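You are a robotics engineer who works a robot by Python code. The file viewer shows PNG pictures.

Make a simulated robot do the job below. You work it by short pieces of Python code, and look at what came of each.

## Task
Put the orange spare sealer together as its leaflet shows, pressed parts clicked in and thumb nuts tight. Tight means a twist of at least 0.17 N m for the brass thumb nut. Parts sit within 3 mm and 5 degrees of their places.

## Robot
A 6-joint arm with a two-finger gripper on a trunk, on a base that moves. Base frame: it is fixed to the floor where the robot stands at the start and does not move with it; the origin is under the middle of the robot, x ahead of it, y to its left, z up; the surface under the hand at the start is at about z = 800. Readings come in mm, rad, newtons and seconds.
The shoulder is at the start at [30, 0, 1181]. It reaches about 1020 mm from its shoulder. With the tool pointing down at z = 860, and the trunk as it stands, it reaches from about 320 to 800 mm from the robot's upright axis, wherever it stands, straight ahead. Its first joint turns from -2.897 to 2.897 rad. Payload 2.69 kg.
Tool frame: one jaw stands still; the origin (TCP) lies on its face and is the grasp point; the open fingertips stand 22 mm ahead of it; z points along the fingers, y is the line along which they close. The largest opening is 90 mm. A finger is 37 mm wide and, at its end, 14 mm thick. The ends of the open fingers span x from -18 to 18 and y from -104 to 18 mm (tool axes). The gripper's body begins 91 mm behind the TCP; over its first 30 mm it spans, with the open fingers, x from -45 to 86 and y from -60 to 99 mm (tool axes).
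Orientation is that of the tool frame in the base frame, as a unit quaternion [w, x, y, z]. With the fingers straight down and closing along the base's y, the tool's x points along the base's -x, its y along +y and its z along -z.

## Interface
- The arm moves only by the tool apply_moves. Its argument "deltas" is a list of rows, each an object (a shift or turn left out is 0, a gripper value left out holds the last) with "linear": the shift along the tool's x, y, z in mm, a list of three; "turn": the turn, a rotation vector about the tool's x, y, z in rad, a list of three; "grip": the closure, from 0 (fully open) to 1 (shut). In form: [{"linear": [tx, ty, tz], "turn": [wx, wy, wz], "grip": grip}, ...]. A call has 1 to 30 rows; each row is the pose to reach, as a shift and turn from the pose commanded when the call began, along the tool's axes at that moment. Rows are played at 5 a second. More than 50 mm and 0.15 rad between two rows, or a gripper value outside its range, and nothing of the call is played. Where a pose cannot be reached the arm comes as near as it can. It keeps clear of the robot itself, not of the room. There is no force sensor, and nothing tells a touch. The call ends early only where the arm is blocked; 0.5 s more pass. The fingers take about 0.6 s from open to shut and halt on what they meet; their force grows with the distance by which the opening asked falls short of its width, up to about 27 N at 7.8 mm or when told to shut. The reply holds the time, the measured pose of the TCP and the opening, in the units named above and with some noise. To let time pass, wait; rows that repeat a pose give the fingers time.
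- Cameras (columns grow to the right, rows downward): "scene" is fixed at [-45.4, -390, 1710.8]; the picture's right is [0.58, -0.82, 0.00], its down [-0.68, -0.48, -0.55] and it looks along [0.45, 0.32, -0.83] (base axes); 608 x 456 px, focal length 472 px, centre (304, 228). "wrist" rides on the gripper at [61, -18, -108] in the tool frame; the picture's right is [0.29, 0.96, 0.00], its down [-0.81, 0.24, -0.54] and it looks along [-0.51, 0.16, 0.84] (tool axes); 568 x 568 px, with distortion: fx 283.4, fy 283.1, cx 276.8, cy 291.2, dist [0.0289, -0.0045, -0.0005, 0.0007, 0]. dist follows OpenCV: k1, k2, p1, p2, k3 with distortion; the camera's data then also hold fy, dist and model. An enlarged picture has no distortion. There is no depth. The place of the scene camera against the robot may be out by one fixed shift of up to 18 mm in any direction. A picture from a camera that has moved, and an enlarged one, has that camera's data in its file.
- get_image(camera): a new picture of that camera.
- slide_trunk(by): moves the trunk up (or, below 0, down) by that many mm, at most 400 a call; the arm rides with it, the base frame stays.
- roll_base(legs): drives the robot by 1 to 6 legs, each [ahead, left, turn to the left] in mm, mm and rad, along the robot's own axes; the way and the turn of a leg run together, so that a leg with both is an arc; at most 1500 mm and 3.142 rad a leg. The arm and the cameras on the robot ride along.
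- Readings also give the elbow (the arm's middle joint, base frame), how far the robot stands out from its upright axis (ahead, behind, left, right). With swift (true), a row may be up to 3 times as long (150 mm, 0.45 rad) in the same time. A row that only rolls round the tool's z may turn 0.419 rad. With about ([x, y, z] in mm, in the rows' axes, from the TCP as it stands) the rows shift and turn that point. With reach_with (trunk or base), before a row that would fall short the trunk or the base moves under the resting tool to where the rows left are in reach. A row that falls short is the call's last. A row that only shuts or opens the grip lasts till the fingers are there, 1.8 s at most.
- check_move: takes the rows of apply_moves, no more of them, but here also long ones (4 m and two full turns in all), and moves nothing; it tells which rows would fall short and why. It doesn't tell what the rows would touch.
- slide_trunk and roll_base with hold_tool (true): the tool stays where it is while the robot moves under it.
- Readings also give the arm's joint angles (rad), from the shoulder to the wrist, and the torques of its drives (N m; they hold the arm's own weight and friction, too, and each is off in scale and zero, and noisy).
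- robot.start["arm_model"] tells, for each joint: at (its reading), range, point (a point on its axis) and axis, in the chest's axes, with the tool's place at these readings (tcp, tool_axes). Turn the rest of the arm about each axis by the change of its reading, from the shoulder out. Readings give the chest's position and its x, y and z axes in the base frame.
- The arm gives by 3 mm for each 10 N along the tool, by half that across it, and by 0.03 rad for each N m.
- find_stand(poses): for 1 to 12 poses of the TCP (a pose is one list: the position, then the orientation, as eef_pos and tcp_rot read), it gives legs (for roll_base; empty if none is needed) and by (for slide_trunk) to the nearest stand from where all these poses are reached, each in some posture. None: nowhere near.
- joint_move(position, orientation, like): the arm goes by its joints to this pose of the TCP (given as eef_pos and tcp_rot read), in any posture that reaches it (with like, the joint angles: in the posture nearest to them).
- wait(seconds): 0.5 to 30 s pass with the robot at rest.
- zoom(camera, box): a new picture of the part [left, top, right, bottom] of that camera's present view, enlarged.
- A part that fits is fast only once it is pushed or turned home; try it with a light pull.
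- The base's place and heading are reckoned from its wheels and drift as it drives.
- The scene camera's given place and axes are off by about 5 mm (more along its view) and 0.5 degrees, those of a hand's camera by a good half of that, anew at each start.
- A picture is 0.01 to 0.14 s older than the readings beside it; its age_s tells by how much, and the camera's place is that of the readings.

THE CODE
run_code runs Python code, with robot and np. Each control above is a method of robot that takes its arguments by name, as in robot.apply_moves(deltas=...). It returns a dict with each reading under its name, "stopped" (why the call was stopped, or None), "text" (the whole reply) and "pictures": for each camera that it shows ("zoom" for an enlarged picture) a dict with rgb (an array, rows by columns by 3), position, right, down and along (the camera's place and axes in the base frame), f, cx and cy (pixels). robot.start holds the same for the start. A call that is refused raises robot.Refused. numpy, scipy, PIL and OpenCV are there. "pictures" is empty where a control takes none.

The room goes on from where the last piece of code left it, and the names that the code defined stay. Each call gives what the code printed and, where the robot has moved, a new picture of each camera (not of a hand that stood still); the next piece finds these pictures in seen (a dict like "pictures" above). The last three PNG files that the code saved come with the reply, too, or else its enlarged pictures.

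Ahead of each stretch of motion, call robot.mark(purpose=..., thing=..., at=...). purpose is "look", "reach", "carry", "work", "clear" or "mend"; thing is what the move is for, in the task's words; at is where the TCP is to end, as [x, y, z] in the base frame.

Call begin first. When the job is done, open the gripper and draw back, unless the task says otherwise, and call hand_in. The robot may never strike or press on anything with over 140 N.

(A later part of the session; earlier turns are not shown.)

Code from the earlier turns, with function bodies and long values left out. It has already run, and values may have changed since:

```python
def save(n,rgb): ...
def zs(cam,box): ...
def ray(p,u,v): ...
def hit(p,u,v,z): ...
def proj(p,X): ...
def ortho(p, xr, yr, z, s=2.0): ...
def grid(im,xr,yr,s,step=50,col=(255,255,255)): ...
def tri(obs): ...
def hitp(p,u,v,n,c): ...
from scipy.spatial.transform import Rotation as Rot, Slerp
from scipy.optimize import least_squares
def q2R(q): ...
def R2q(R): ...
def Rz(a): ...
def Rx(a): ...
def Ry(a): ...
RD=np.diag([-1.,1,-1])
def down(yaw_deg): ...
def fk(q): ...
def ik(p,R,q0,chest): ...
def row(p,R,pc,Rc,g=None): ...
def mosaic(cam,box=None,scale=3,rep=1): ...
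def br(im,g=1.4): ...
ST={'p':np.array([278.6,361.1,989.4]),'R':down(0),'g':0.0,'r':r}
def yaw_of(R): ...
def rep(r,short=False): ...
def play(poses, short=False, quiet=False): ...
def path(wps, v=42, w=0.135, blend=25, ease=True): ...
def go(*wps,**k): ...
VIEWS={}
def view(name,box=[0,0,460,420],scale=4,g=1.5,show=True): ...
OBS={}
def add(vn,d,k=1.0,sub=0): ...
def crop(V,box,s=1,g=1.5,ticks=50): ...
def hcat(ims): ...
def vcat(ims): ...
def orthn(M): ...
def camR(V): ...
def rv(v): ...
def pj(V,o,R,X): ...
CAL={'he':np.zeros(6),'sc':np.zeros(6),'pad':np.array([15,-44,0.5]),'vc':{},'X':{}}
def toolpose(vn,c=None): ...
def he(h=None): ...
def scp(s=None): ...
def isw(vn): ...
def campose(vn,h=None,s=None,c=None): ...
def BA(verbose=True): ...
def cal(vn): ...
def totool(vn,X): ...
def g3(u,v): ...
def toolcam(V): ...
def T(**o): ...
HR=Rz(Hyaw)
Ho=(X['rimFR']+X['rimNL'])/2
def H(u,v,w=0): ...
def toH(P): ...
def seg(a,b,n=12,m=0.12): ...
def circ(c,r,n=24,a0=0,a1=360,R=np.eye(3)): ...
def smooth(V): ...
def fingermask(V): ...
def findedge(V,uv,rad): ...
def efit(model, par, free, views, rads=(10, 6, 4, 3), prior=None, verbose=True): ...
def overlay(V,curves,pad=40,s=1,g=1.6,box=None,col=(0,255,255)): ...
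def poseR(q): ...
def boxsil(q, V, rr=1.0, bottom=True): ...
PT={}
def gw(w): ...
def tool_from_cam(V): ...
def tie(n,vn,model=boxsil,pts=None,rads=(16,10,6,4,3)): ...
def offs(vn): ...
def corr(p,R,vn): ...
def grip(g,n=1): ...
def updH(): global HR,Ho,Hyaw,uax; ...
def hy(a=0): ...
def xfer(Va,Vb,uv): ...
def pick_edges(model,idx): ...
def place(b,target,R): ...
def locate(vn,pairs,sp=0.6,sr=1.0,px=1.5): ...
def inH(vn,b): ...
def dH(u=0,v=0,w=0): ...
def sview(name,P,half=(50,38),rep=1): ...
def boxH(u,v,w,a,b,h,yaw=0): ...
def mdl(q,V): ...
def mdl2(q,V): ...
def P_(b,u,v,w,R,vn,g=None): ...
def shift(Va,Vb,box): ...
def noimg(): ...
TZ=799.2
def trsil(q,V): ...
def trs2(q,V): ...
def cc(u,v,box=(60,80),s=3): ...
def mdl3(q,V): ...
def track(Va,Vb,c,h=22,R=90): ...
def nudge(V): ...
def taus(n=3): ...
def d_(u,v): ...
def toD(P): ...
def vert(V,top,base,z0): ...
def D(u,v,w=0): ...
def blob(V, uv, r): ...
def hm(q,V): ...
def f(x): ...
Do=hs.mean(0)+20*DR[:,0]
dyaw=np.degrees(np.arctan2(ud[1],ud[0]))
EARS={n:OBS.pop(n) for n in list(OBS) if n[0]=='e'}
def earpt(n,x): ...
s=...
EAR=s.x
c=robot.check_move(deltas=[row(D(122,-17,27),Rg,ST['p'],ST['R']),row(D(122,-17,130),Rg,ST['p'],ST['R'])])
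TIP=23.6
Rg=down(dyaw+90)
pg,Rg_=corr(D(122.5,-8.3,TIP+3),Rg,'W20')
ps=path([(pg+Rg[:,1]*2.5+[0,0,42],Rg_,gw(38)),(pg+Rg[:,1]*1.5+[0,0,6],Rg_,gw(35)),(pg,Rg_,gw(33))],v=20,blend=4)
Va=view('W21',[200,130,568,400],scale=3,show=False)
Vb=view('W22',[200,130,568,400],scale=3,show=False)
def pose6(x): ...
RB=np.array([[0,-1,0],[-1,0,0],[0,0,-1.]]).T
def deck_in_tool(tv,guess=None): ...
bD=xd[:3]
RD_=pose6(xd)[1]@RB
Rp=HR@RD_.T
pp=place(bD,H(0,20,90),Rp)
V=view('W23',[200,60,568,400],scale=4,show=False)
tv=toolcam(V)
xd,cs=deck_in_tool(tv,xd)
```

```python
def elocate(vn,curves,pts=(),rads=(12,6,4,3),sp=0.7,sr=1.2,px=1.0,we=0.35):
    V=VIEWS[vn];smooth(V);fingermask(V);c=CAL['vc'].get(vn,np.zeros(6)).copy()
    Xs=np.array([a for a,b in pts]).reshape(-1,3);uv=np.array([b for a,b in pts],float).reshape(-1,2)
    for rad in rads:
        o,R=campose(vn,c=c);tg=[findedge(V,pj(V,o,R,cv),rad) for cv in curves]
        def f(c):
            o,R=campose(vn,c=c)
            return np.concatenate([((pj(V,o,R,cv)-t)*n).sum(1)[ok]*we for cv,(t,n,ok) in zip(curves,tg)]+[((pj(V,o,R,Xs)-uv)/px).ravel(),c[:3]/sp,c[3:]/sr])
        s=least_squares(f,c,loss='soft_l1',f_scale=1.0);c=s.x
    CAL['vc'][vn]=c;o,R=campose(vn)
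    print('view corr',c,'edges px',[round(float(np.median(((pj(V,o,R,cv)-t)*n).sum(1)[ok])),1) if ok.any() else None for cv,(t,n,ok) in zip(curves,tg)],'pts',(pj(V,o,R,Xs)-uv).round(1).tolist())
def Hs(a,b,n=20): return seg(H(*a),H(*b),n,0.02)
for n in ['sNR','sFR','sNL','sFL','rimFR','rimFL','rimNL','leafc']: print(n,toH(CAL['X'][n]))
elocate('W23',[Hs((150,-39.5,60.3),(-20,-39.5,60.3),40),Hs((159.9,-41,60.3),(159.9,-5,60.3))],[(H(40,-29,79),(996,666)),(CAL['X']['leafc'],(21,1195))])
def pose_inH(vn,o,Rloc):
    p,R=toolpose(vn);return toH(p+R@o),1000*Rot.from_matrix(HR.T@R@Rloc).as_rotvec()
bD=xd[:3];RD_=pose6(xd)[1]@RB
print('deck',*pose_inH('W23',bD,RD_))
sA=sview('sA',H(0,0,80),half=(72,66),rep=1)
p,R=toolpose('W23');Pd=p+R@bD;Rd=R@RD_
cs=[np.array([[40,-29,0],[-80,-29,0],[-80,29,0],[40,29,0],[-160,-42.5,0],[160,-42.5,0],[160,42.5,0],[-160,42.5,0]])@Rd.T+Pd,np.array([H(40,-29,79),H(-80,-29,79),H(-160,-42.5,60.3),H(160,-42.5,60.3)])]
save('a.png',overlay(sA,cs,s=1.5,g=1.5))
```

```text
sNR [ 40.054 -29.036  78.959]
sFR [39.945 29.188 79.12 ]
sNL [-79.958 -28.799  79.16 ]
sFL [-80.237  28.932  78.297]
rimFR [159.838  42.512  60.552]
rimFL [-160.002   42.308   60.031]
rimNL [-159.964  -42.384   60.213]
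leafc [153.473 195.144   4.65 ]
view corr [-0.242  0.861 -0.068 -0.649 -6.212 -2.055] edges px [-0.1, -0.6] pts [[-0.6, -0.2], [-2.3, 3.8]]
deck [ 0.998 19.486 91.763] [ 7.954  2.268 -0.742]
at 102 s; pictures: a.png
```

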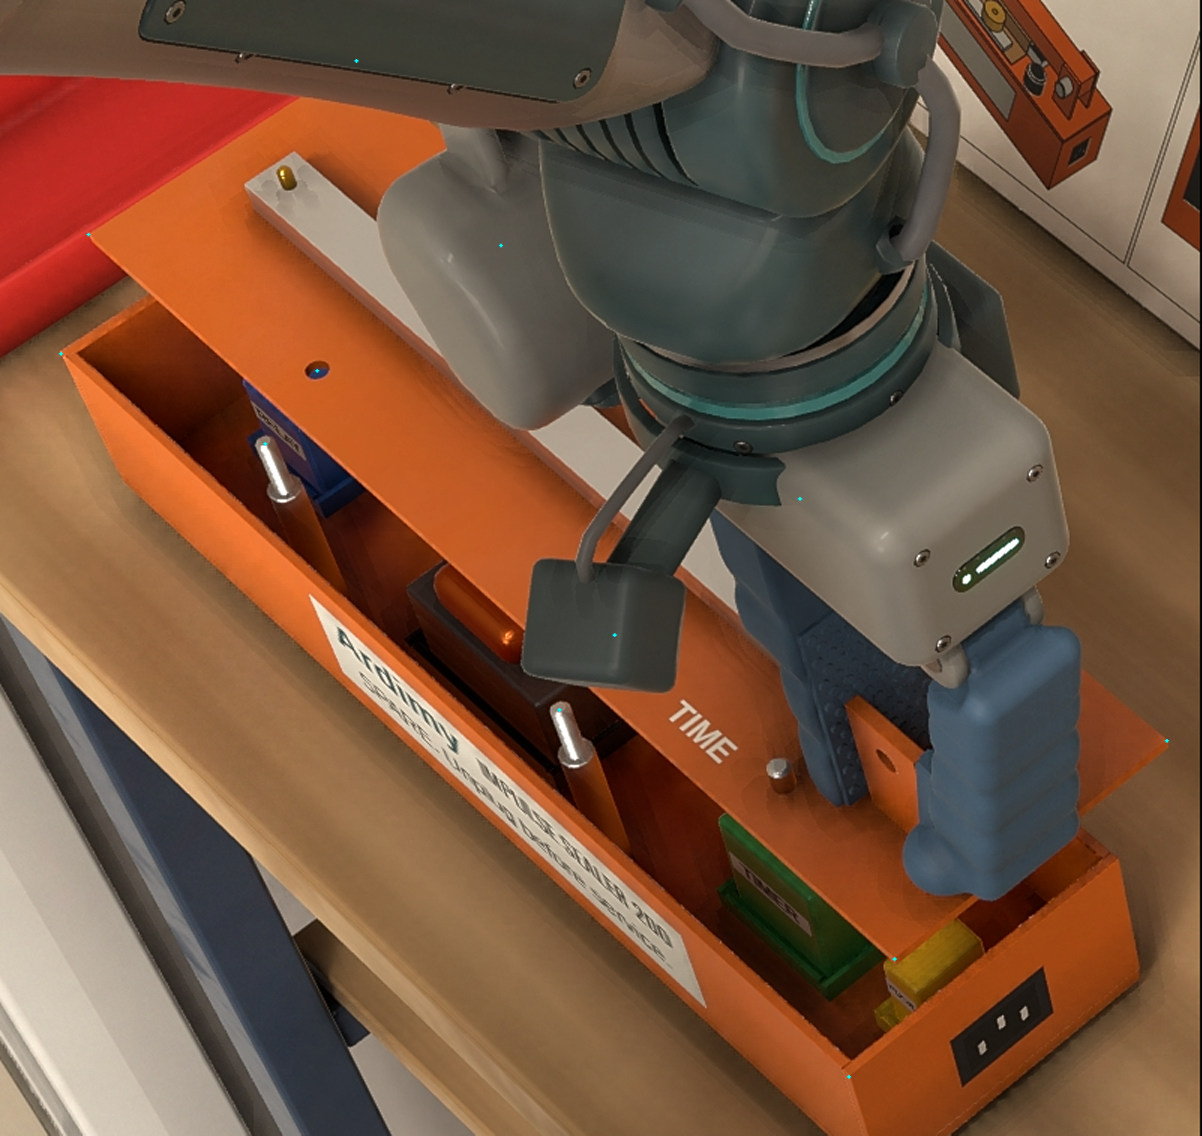

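```python
CAL['vc'].pop('W23')
elocate('W23',[Hs((150,-39.5,60.3),(-20,-39.5,60.3),40),Hs((159.9,-41,60.3),(159.9,-5,60.3))],[(H(40,-29,79),(996,666))])
print('deck',*pose_inH('W23',bD,RD_))
Rp=HR@RD_.T
go(P_(bD,0,3,86,Rp,'W23'),P_(bD,0,0,83.8,Rp,'W23'),v=10,blend=2)
V=view('W24',[200,60,568,400],scale=4,show=False)
tv=toolcam(V);xd,cs=deck_in_tool(tv,xd)
save('a.png',crop(V,[0,250,1472,1360],1,1.3))
```

```text
view corr [ 0.122  0.883 -0.456  0.091 -0.15  -1.568] edges px [0.1, -0.1] pts [[0.1, -0.5]]
deck [ 0.924 19.624 91.308] [ 1.847  2.18  -0.261]
t 102.6 pos [289.7 109.1 908.7] err [-0.975 -1.406  0.452] rot err mrad [1. 1. 0.] yaw -7.80 open 23.1 stop None
   q [-0.269, 0.267, 0.0, 2.189, -0.009, 0.688, 0.412] tau [0.86, -21.46, -1.49, -10.58, 0.32, -0.22, 0.07] chest [-137.6, 1.2, 1030.7]
deck in tool [ -8.888 122.867  26.452] [-0.392  2.788  0.537]
at 103 s; pictures: scene, wrist, a.png
```

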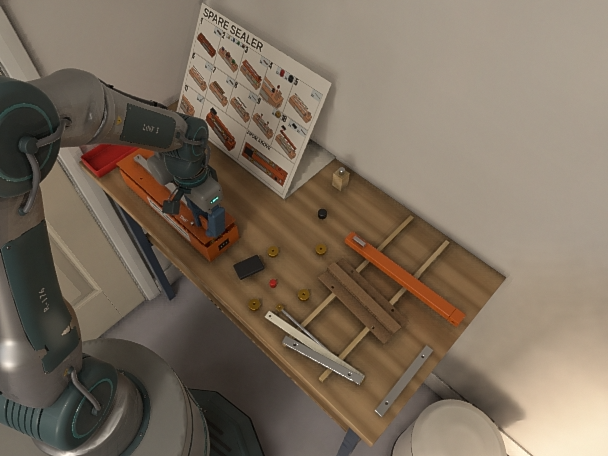

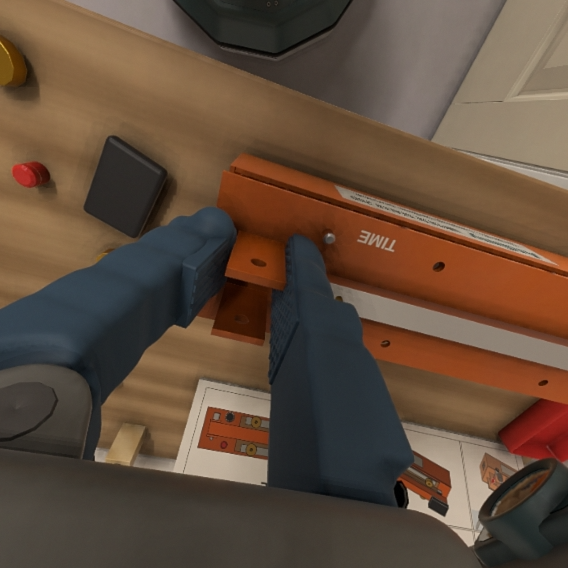

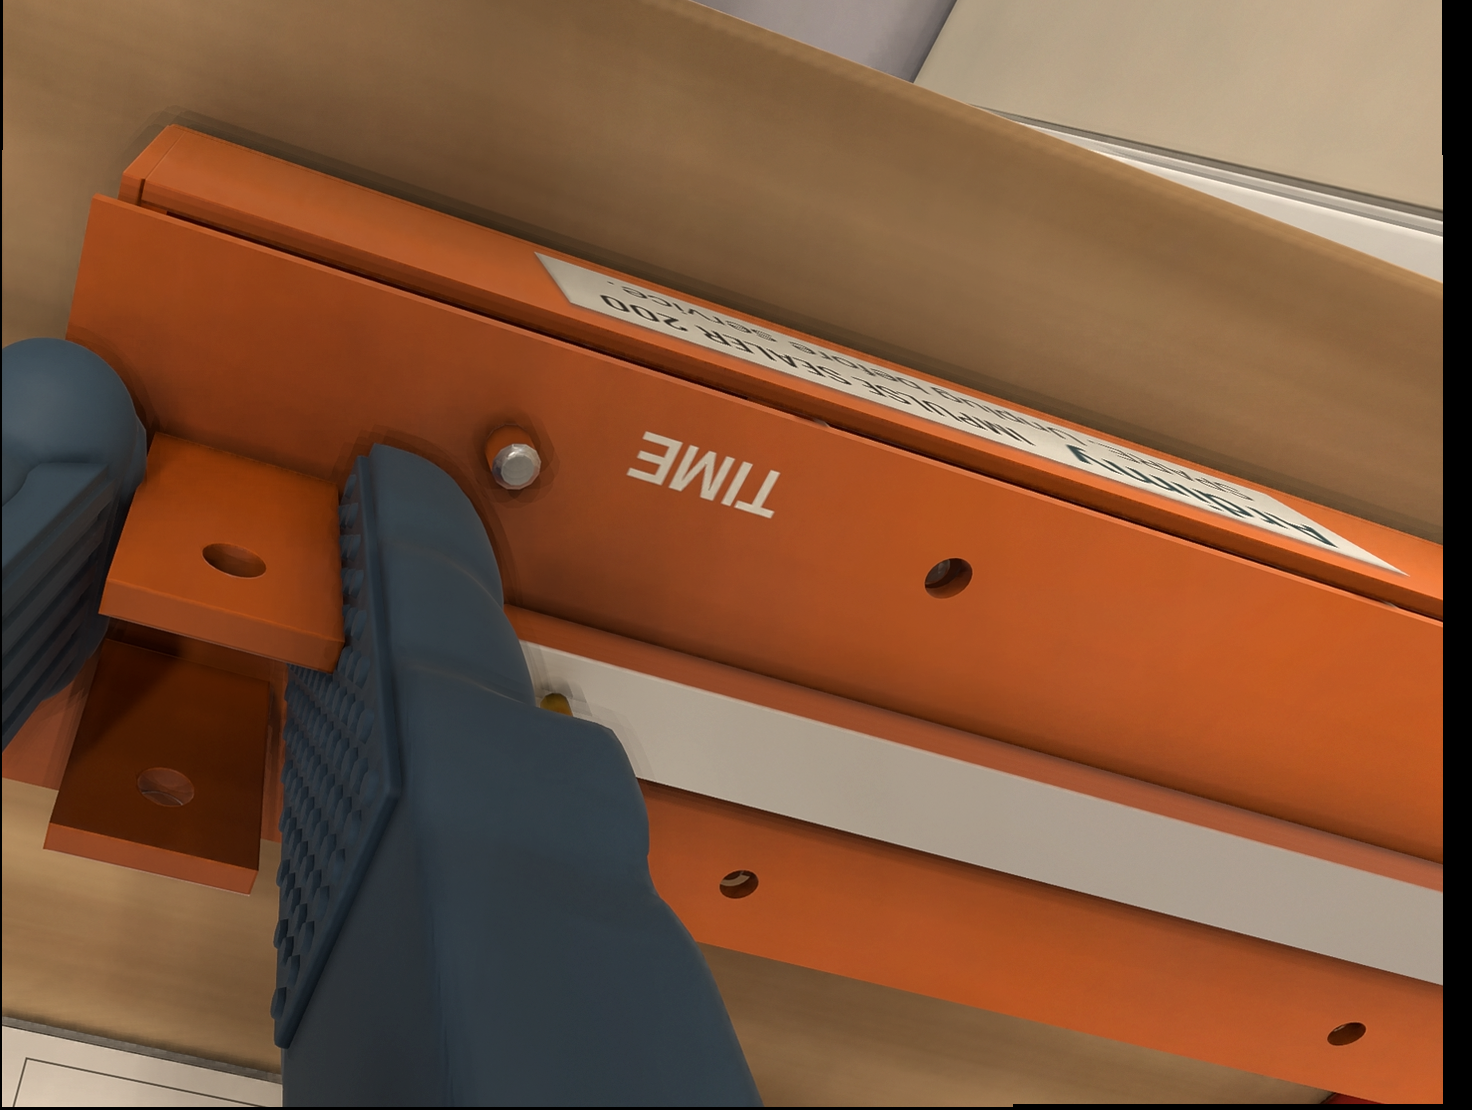

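```python
c23=cal('W23')
hbN=hitp(c23,203,238,HR[:,0],H(159.9,0,0)@HR[:,0]);print('bottom corner',toH(hbN),toH(hit(c23,171,249,Ho[2]+60.3)))
Vz=view('W24z',[370,235,465,360],scale=6,show=False)
elocate('W24',[Hs((150,-39.5,60.3),(-20,-39.5,60.3),40),Hs((159.9,-42.4,55),(159.9,-42.4,10))],[(hit(c23,171,249,Ho[2]+60.3),(123,423))],rads=(5,3))
print('deck',*pose_inH('W24',bD,RD_))
CAL['vc']['W24z']=CAL['vc']['W24'];cz=cal('W24z')
cs=[circ(H(40,-29,79),1.8,16),circ(H(40,29,79),1.8,16)]
sA=sview('sA',H(-60,-30,80),half=(50,38),rep=2)
p,R=toolpose('W24');Pd=p+R@bD;Rd=R@RD_
cs2=[circ([-80,-29,0],3,12)@Rd.T+Pd,np.array([[-160,-42.5,0]])@Rd.T+Pd,np.array([H(-80,-29,79),H(-160,-42.5,60.3)])]
save('a.png',hcat([overlay(cz,cs[:1],s=4,g=2.5),overlay(cz,cs[1:],s=4,g=2.5),overlay(sA,cs2,s=3,g=1.8,pad=25)]))
```

```text
bottom corner [159.9   -42.334   7.373] [159.675 -42.477  60.3  ]
view corr [-0.732  0.555 -0.251  0.122  0.004  0.088] edges px [-0.4, 0.2] pts [[-0.7, 1.2]]
deck [-0.158 -0.993 83.005] [-2.721 -4.652  0.225]
at 103 s; pictures: a.png
```

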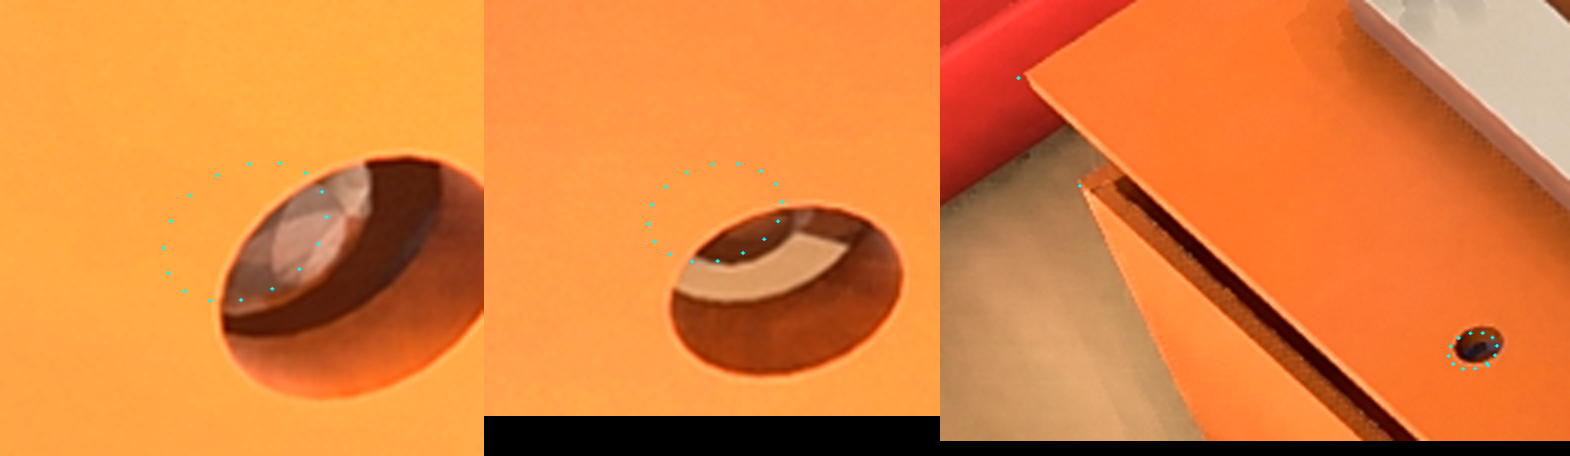

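```python
p0=ST['p'].copy()
go((p0+dH(0.1,1.0,-0.6),None,None),(p0+dH(0.1,1.0,-8),None,None),v=2.5,blend=0.3)
V=view('W25',[200,100,568,400],scale=3,show=False)
tv=toolcam(V);xd2,cs=deck_in_tool(tv,xd)
save('a.png',crop(V,[0,0,1104,900],1,1.3))
```

```text
t 103.8 pos [291.5 109.4 900.1] err [-0.152 -0.871 -0.148] rot err mrad [1. 1. 0.] yaw -7.80 open 23.1 stop None
   q [-0.269, 0.284, 0.0, 2.19, -0.009, 0.667, 0.412] tau [0.35, -22.02, -1.5, -10.27, 0.2, -0.27, 0.12] chest [-137.6, 1.2, 1030.7]
deck in tool [ -8.878 122.873  26.57 ] [-0.034  1.308  0.304]
at 104 s; pictures: scene, wrist, a.png
```

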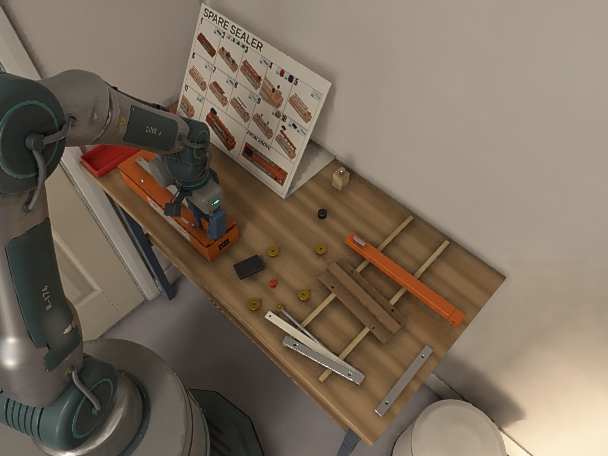

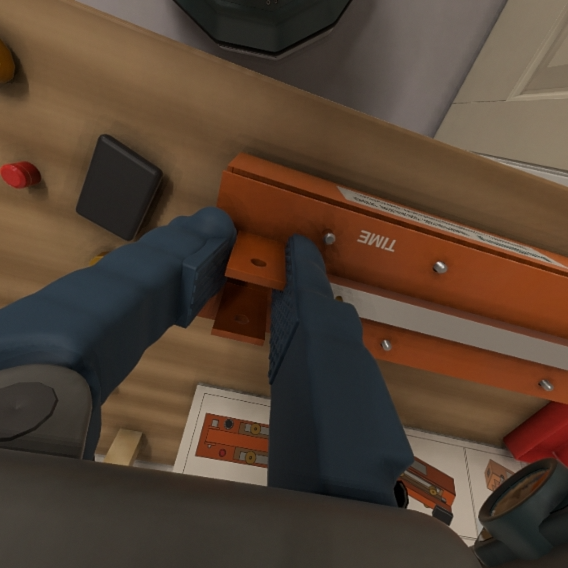

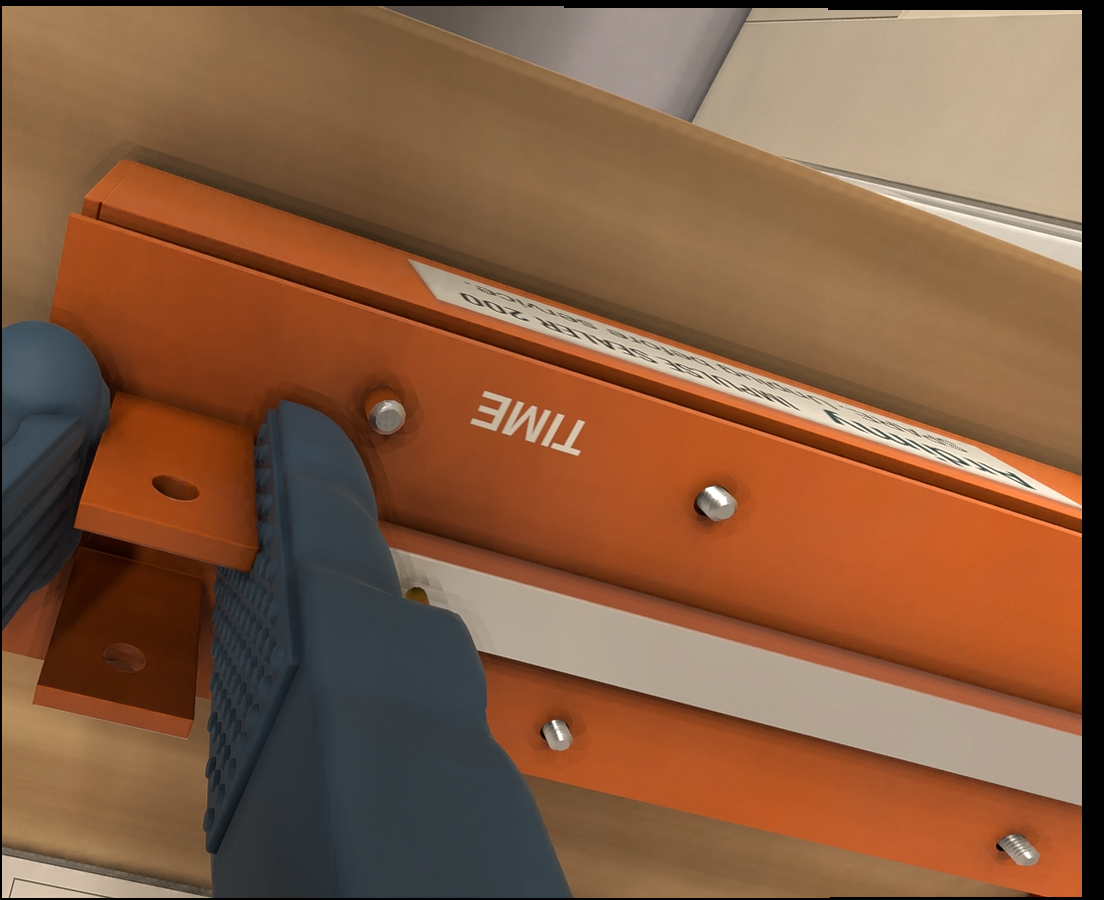

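```python
go((ST['p']+[0,0,-14.5],None,None),v=5)
robot.mark(purpose='clear',thing='orange deck',at=(ST['p']+[0,0,55]).tolist())
grip(gw(34))
V=view('W26',[200,100,568,400],scale=3,show=False)
sA=sview('sA',H(0,-10,60),half=(72,66),rep=1)
save('a.png',hcat([crop(V,[0,0,1104,900],0.8,1.3),br(sA['rgb'],1.5)]))
```

```text
t 104.9 pos [290.8 108.7 888.6] err [-0.852 -1.571  2.852] rot err mrad [7. 1. 2.] yaw -7.68 open 23.1 stop None
   q [-0.265, 0.307, 0.0, 2.201, 0.002, 0.63, 0.4] tau [0.22, -18.24, -1.42, -8.85, 0.49, -0.29, 0.06] chest [-138.0, 1.1, 1030.9]
t 106.0 pos [291.  109.5 885. ] err [-0.652 -0.771 -0.748] rot err mrad [5. 1. 2.] yaw -7.68 open 34.5 stop None
at 106 s; pictures: scene, wrist, a.png
```

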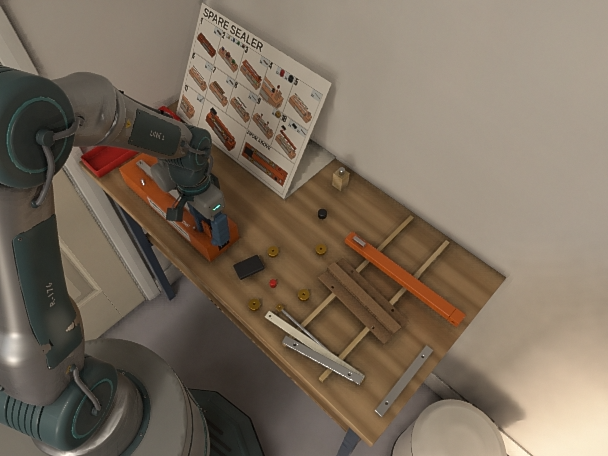

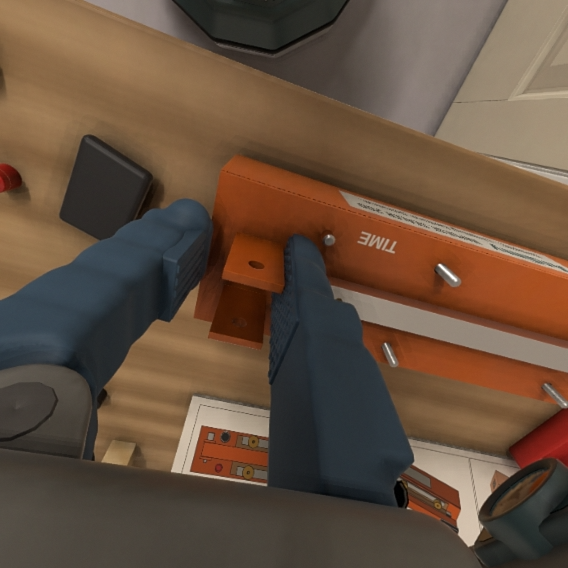

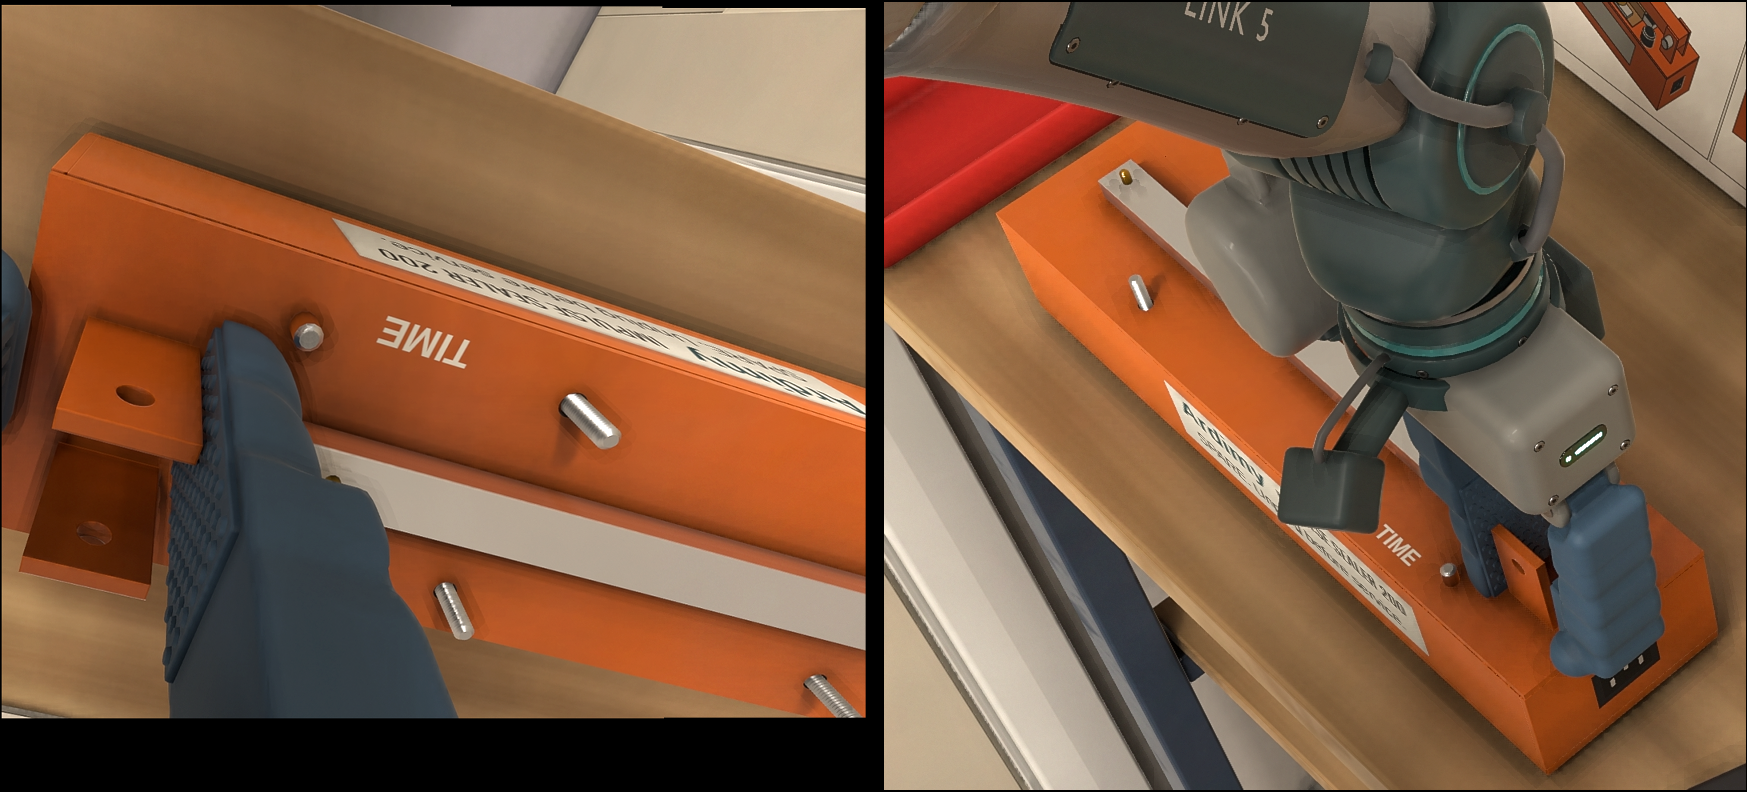

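```python
def cylsil(q,V,parts=('top','side','bot')):
    o=np.array([q['x'],q['y'],q['z']]);R=poseR(dict(q,yaw=0));c=(V['position']-o)@R;r=q['r'];h=q['h'];ch=q.get('ch',0)
    a=np.degrees(np.arctan2(c[1],c[0]));d=np.hypot(c[0],c[1]);b=np.degrees(np.arccos(min(r/d,0.99)));out=[]
    if 'top' in parts: out.append(circ([0,0,h-ch],r,16,a+b+10,a+360-b-10) if q.get('lo',0) else circ([0,0,h],r-ch,16,a+b+40,a+360-b-40))
    if 'topall' in parts: out.append(circ([0,0,h],r-ch,28))
    if 'bot' in parts: out.append(circ([0,0,0],r,14,a-b+12,a+b-12))
    if 'side' in parts:
        for s_ in (1,-1):
            e=r*np.array([np.cos(np.radians(a+s_*b)),np.sin(np.radians(a+s_*b)),0]);out.append(seg(e,e+[0,0,h-ch],6))
    return [p@R.T+o for p in out]
cW3,cW8,cT1,c4b=cal('W3'),cal('W8'),cal('T1'),None
CAL['vc']['W4b']=CAL['vc']['W4'];c4b=cal('W4b')
print(T(W3=(722,421),T1=(1335,493)),T(W8=(1222,336),T1=(1038,912)))
kn=dict(x=499,y=-53,z=TZ,r=10,h=15,ch=1.5);rc=dict(x=287,y=-67,z=TZ,r=7,h=16,ch=1.5)
P=T(W3=(722,421),T1=(1335,493))[0];kn.update(x=P[0],y=P[1],h=P[2]-TZ)
P=T(W8=(1222,336),T1=(1038,912))[0];rc.update(x=P[0],y=P[1],h=P[2]-TZ)
PT['knob']=efit(cylsil,kn,['x','y','r','h'],[cT1,cW3],rads=(6,4,3))
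PT['cap']=efit(cylsil,rc,['x','y','r','h'],[cT1,cW8,c4b],rads=(6,4,3))
P=CAL['X']['nutA'];PT['nutA']=efit(cylsil,dict(x=P[0],y=P[1],z=TZ,r=12.5,h=P[2]-TZ,ch=0),['x','y','r','h'],[cT1,cW8,c4b,cW3],rads=(6,4,3))
save('a.png',vcat([hcat([overlay(V,cylsil(PT[n],V),s=s_,g=g_,pad=20) for n,V,s_,g_ in l]) for l in [[('knob',cT1,4,2.2),('knob',cW3,2,2.2),('cap',cT1,4,1.5),('cap',cW8,2.5,1.3),('cap',c4b,3,1.5)],[('nutA',cT1,3,1.3),('nutA',cW8,2,1),('nutA',cW3,2,1.2),('nutA',c4b,2,1.5)]]]))
```

```text
(array([504.391, -49.424, 814.146]), array([0.16, 0.16])) (array([290.677, -67.482, 815.102]), array([0.16, 0.16]))
{'x': 504.01, 'y': -49.6, 'r': 10.38, 'h': 17.61} n 84 med px 0.51
{'x': 291.0, 'y': -66.8, 'r': 7.23, 'h': 16.78} n 126 med px 0.60
{'x': 352.94, 'y': -19.28, 'r': 11.52, 'h': 14.89} n 167 med px 0.95
at 106 s; pictures: a.png
```

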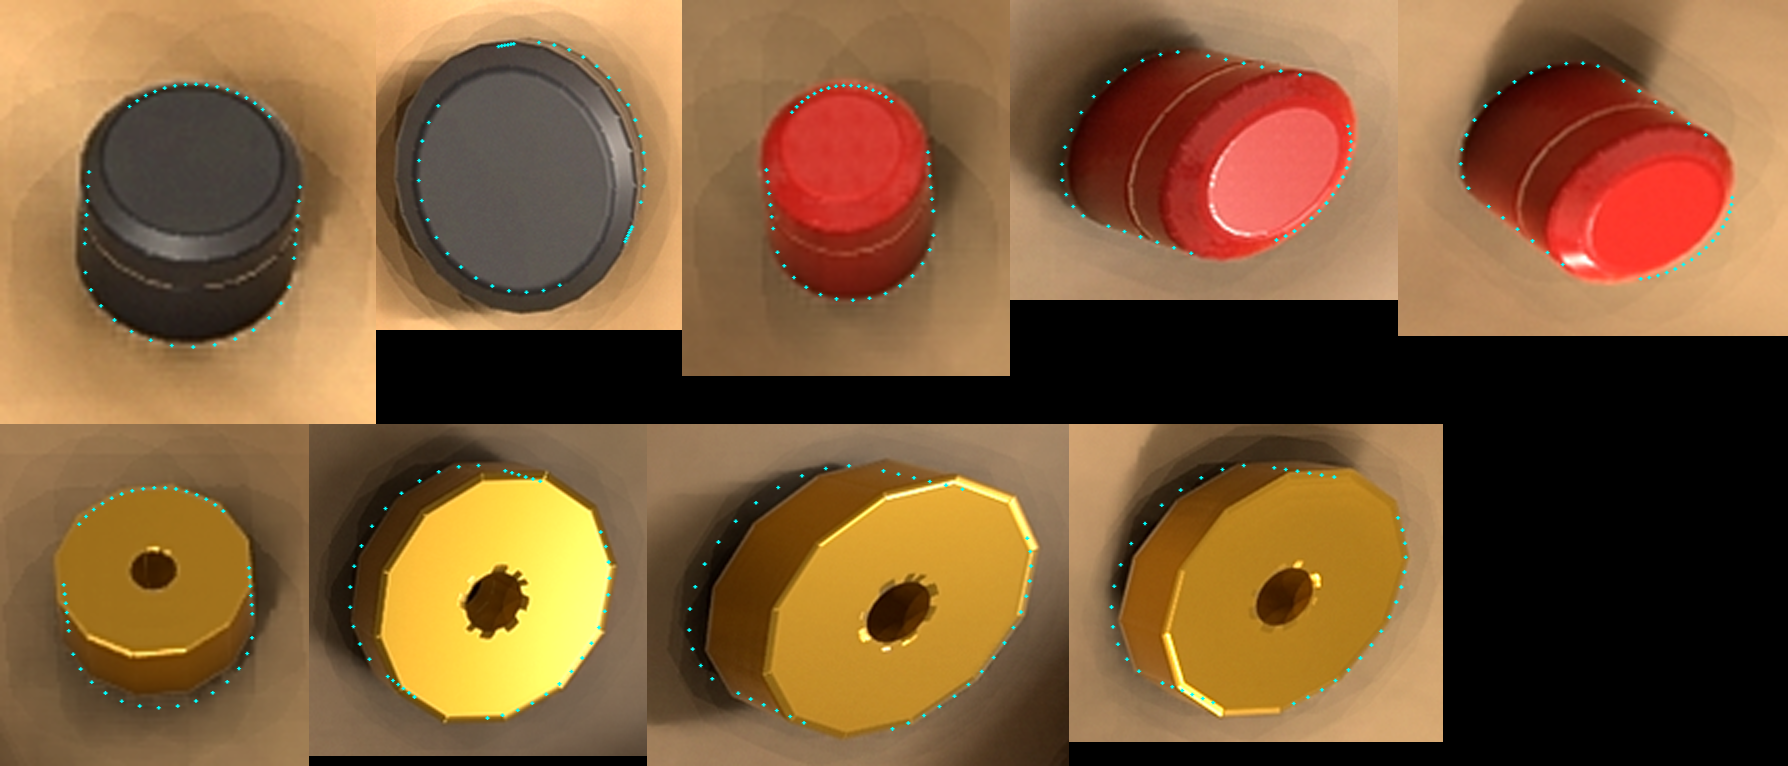

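```python
m1=lambda q,V:cylsil(q,V,('topall','side','bot'))
PT['knob']=efit(m1,dict(x=504.3,y=-49.5,z=800,r=10.2,h=15,ch=2),['x','y','z','r','h','ch'],[cT1,cW3],rads=(4,3,2))
PT['cap']=efit(m1,dict(x=290.8,y=-67.4,z=800,r=7.2,h=15.5,ch=2),['x','y','z','r','h','ch'],[cT1,cW8,c4b],rads=(4,3,2))
def nutsil(q,V):
    o=np.array([q['x'],q['y'],q['z']]);R=poseR(q);v=q.get('_vis',q);c=(V['position']-np.array([v['x'],v['y'],v['z']]))@poseR(v);out=[circ([0,0,q['h']],q.get('rh',2.8),16)]
    rc_=q['r']/np.cos(np.pi/12)
    for i in range(12):
        a0,a1=np.radians([30*i-15,30*i+15]);n=np.array([np.cos(np.radians(30*i)),np.sin(np.radians(30*i)),0]);vis=c@n>q['r'] if '_vis' not in q else c@n>v['r']
        e=lambda z:seg([rc_*np.cos(a0),rc_*np.sin(a0),z],[rc_*np.cos(a1),rc_*np.sin(a1),z],4,0.2)
        out.append(e(0) if vis else e(q['h']))
    return [p@R.T+o for p in out]
def fitnut(views,q,free=('x','y','yaw'),rads=(5,3,2)):
    best=None
    for y0 in (0,7.5,15,22.5):
        qq=efit(nutsil,dict(q,yaw=y0),list(free),views,rads=rads,verbose=False)
        e=[]
        for V in views:
            for c in nutsil(qq,V)[1:]:
                uv=proj(V,c);t,n,ok=findedge(V,uv,3);e+=list(np.abs(((uv-t)*n).sum(1))[ok])
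        sc=np.mean(e)
        if best is None or sc<best[0]: best=(sc,qq)
    print({k_:round(v,2) for k_,v in best[1].items()},'err px %.2f'%best[0]);return best[1]
P=CAL['X']['nutA'];print(P)
PT['nutA']=fitnut([cT1,cW8,c4b,cW3],dict(x=P[0],y=P[1],z=801,r=12,h=P[2]-801,rh=2.8),('x','y','z','yaw','r','h','rh'))
save('a.png',vcat([hcat([overlay(V,m1(PT[n],V) if n!='nutA' else nutsil(PT[n],V),s=s_,g=g_,pad=12) for n,V,s_,g_ in l]) for l in [[('knob',cT1,3,2.2),('knob',cW3,1.5,2.2),('cap',cT1,3,1.5),('cap',cW8,2,1.3),('cap',c4b,2,1.5),('nutA',cT1,2,1.3),('nutA',cW8,1.5,1),('nutA',cW3,1.4,1.2)]]]))
```

```text
{'x': 504.55, 'y': -49.37, 'z': 799.83, 'r': 10.92, 'h': 15.15, 'ch': 2.25} n 108 med px 0.52
{'x': 290.97, 'y': -66.8, 'z': 799.52, 'r': 7.27, 'h': 16.12, 'ch': 2.18} n 162 med px 0.56
[352.876 -19.467 813.5  ]
{'x': 352.9, 'y': -19.28, 'z': 802.83, 'r': 11.98, 'h': 10.35, 'rh': 2.79, 'yaw': 11.25} err px 0.91
at 106 s; pictures: a.png
```

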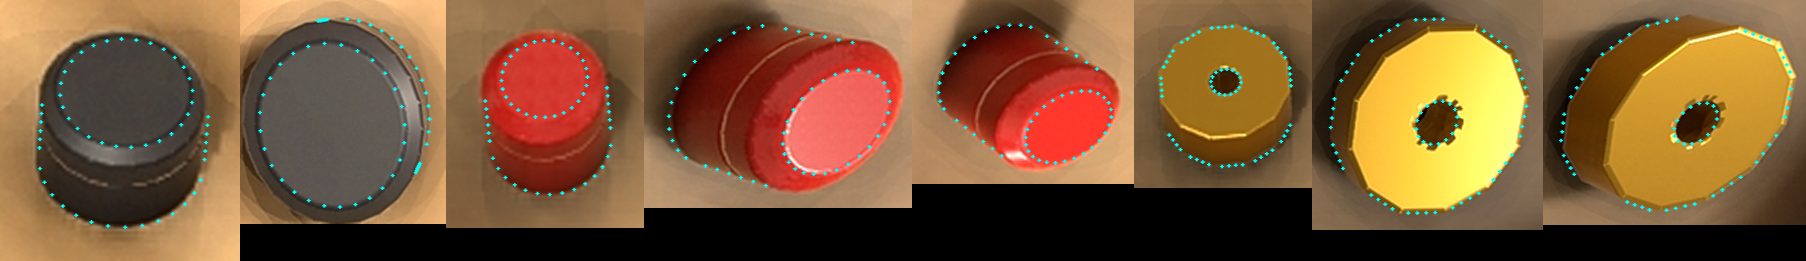

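```python
PIV=np.array([-48.3,-80.8]);LJ=90.0
def ballc(w):
    y=-(w+10);return np.array([y,PIV[1]+np.sqrt(LJ**2-(y-PIV[0])**2)])
def handpts(w):
    # returns points and radii (tool frame)
    P=[];r=[]
    for z in np.r_[TIP,np.arange(21,-92,-3.0)]:
        t=np.interp(z,[-91,-30,-27,12,19,TIP],[22,22,16.5,16.5,14.5,11])
        for x in np.linspace(-18.5,18.5,13):
            P+=[[x,0,z],[x,t,z]];r+=[0,0]
        for y in np.linspace(0,t,6): P+=[[-18.5,y,z],[18.5,y,z]];r+=[0,0]
    for x in np.linspace(-18.5,18.5,13):
        for y in (3,6,9): P.append([x,y,TIP]);r.append(0)
    b=ballc(w);ax=(b-PIV)/LJ;n=np.array([-ax[1],ax[0]]);n*=-np.sign(n[0])
    for x in np.linspace(-12,12,9): P.append([x,*b]);r.append(10)
    for s in np.arange(0,92,3.0):
        for x in np.linspace(-16,16,9):
            P.append([x,*(PIV+ax*s+n*16.7)]);r.append(0)
            if s<86: P.append([x,*(PIV+ax*s-n*(10 if s>55 else 6))]);r.append(0)
        for d in np.linspace(-6,16.7,6):
            for x in (-16,16): P.append([x,*(PIV+ax*s+n*d)]);r.append(0)
    return np.array(P),np.array(r,float)
def sdbox(P,lo,hi):
    lo=np.array(lo,float);hi=np.array(hi,float);q=np.abs(P-(lo+hi)/2)-(hi-lo)/2
    return np.linalg.norm(np.maximum(q,0),axis=1)+np.minimum(q.max(1),0)
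def sdcyl(P,c,r,z0,z1):
    q=np.stack([np.hypot(P[:,0]-c[0],P[:,1]-c[1])-r,np.abs(P[:,2]-(z0+z1)/2)-(z1-z0)/2],1)
    return np.linalg.norm(np.maximum(q,0),axis=1)+np.minimum(q.max(1),0)
DK=63.3
OBST={'anvil':lambda P:sdbox(P,[-136,-8,DK-5],[96,8,DK+9.7]),'earN':lambda P:sdbox(P,[123.2,-17.5,DK-5],[147.2,-14.3,DK+40]),'earF':lambda P:sdbox(P,[123.2,14.3,DK-5],[147.2,17.5,DK+40]),
 'bpR':lambda P:sdcyl(P,[87.5,0],2,DK,DK+17),'bpL':lambda P:sdcyl(P,[-127.5,0],2,DK,DK+17)}
for n_,(u,v) in {'sNR':(40,-29),'sFR':(40,29),'sNL':(-80,-29),'sFL':(-80,29)}.items(): OBST[n_]=lambda P,u=u,v=v:sdcyl(P,[u,v],2.5,DK,79)
def clear(p,R,w,obst,HP=None):
    P,r=handpts(w) if HP is None else HP;Q=P@R.T+p
    d={k_:float((f(Q)-r).min()) for k_,f in obst.items()};k_=min(d,key=d.get);return d[k_],k_
def tiltR(a): return Rx(np.radians(a))   # a>0: the swinging jaw goes down
print((down(0)@tiltR(10))[:,1])
def roundgrip(rad,hc,a,tipc=0.8):
    # part standing upright, origin at its bottom centre. Returns that origin in the tool frame and the ball's height
    Rt=down(0)@tiltR(a);y=Rt[:,1];z=Rt[:,2]
    edge=np.array([0,rad,hc]);s=(hc-tipc)/(-z[2]);tip=edge+z*s;p=tip-z*TIP
    b=Rt.T@(-p)
    sol=least_squares(lambda w:(p+Rt@np.r_[0,ballc(w[0])])[1]+rad+10,[2*rad]);w=sol.x[0]
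    return b,w,(p+Rt@np.r_[0,ballc(w)])[2]
for nm,rad,hc,a in [('cap',7.25,14,12),('cap',7.25,14,14),('knob',10.8,13,8.5),('knob',10.8,13,10)]: print(nm,a,roundgrip(rad,hc,a))
def search(pos,rad,hc,a,obst,extra=4):
    b,w,hb=roundgrip(rad,hc,a);HP=handpts(w+extra);HP2=handpts(w);res=[]
    for yaw in range(-180,180,5):
        R=Rz(np.radians(90+yaw))@RD@tiltR(a)
        for xo in (-7,-5,-3,0,3,5,7):
            p=np.array(pos)-R@(b+[xo,0,0]);c=min(clear(p,R,0,obst,HP),clear(p,R,0,obst,HP2));res.append((round(c[0],1),yaw,xo,c[1]))
    res.sort(reverse=True);seen_=[];out=[]
    for r_ in res:
        if all(abs((r_[1]-s+180)%360-180)>20 for s in seen_): seen_.append(r_[1]);out.append(r_)
    return out[:5]
print('cap',search([105,29,DK],7.25,14,13,OBST))
print('knob',search([105,-29,DK],10.8,13,9,OBST))
```

```text
[ 0.     0.985 -0.174]
cap 12 (array([ 0.   , -4.181, 25.307]), np.float64(15.844737728631678), np.float64(23.042885032080502))
cap 14 (array([ 0.   , -3.648, 25.334]), np.float64(16.1393516703901), np.float64(23.7845892400962))
knob 8.5 (array([ 0.   , -8.76 , 25.718]), np.float64(22.46921142728802), np.float64(21.22890867430519))
knob 10 (array([ 0.   , -8.378, 25.89 ]), np.float64(22.682956052738977), np.float64(22.001137126185718))
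cap [(5.5, -160, -7, 'earF'), (2.4, 20, 7, 'anvil'), (2.4, -120, 7, 'bpR'), (0.8, 60, -7, 'anvil'), (-0.4, -95, -5, 'bpR')]
knob [(4.3, 165, 7, 'earN'), (2.1, -15, -7, 'earN'), (-0.9, 100, -7, 'bpR'), (-0.9, -170, -7, 'earN'), (-1.2, -60, 3, 'anvil')]
at 106 s; pictures: none, as the robot has not moved
```

```python
def tiltR(a): return Rx(np.radians(-a))   # a>0: the swinging jaw goes down
for nm,rad,hc,a in [('cap',7.25,14,11),('cap',7.25,14,13),('knob',10.8,13,8.5),('knob',10.8,13,10)]: print(nm,a,roundgrip(rad,hc,a))
print('cap',search([105,29,DK],7.25,14,12,OBST))
print('knob',search([105,-29,DK],10.8,13,9,OBST))
```

```text
cap 11 (array([ 0.   , -9.788, 22.512]), np.float64(14.130699744012922), np.float64(13.57636300455328))
cap 13 (array([  0.   , -10.213,  22.063]), np.float64(14.187996099434294), np.float64(12.595563318932179))
knob 8.5 (array([  0.   , -12.603,  22.525]), np.float64(21.403238479340146), np.float64(11.98289834217264))
knob 10 (array([  0.   , -12.893,  22.139]), np.float64(21.45221165693249), np.float64(11.086437380390906))
cap [(2.5, -170, -7, 'anvil'), (2.2, 20, 7, 'anvil'), (0.2, 70, 7, 'anvil'), (-0.3, 45, 5, 'anvil'), (-0.4, 160, 7, 'earF')]
knob [(2.1, -15, -7, 'earN'), (1.8, 170, 7, 'anvil'), (-0.7, -165, 7, 'earN'), (-1.1, -55, -7, 'anvil'), (-1.4, -95, 7, 'earN')]
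at 106 s; pictures: none, as the robot has not moved
```

```python
TZ=799.7
def hyt(yaw,a): return hy(yaw)@tiltR(a)
bC,wC,_=roundgrip(7.25,14,12);bC=bC+[6,0,0]
for yw in (15,20,25): print(yw,clear(np.array([105,29,DK])-Rz(np.radians(90+yw))@RD@tiltR(12)@bC,Rz(np.radians(90+yw))@RD@tiltR(12),wC+4,OBST))
Rg=hyt(20,12);c_=PT['cap'];pg=place(bC,[c_['x'],c_['y'],TZ],Rg)
p0=ST['p'].copy()
robot.mark(purpose='reach',thing='red cap',at=pg.tolist())
go((p0+dH(-1.3,0,6),None,None),(p0+dH(-1.3,0,58),None,None),(pg+[0,25,110],Rg,gw(28)),(pg+Rg[:,1]*3+[0,0,36],Rg,gw(28)),blend=14)
V=view('W27',[60,60,568,400],scale=3,g=1.3)
```

```text
15 (1.1270650816300787, 'earF')
20 (1.2662859939822617, 'anvil')
25 (-0.19869624071184688, 'anvil')
t 108.4 pos [296.  -58.9 860.1] err [ 0.873 -1.268 -0.108] rot err mrad [4. 0. 1.] yaw 12.24 open 28.4 stop None
   q [0.257, 0.4, 0.0, 2.178, 0.305, 0.681, -0.719] tau [0.44, -22.58, -1.56, -7.91, 0.1, 0.05, 0.11] chest [-139.4, -1.4, 1031.0]
at 108 s; pictures: scene, wrist, W27.png
```

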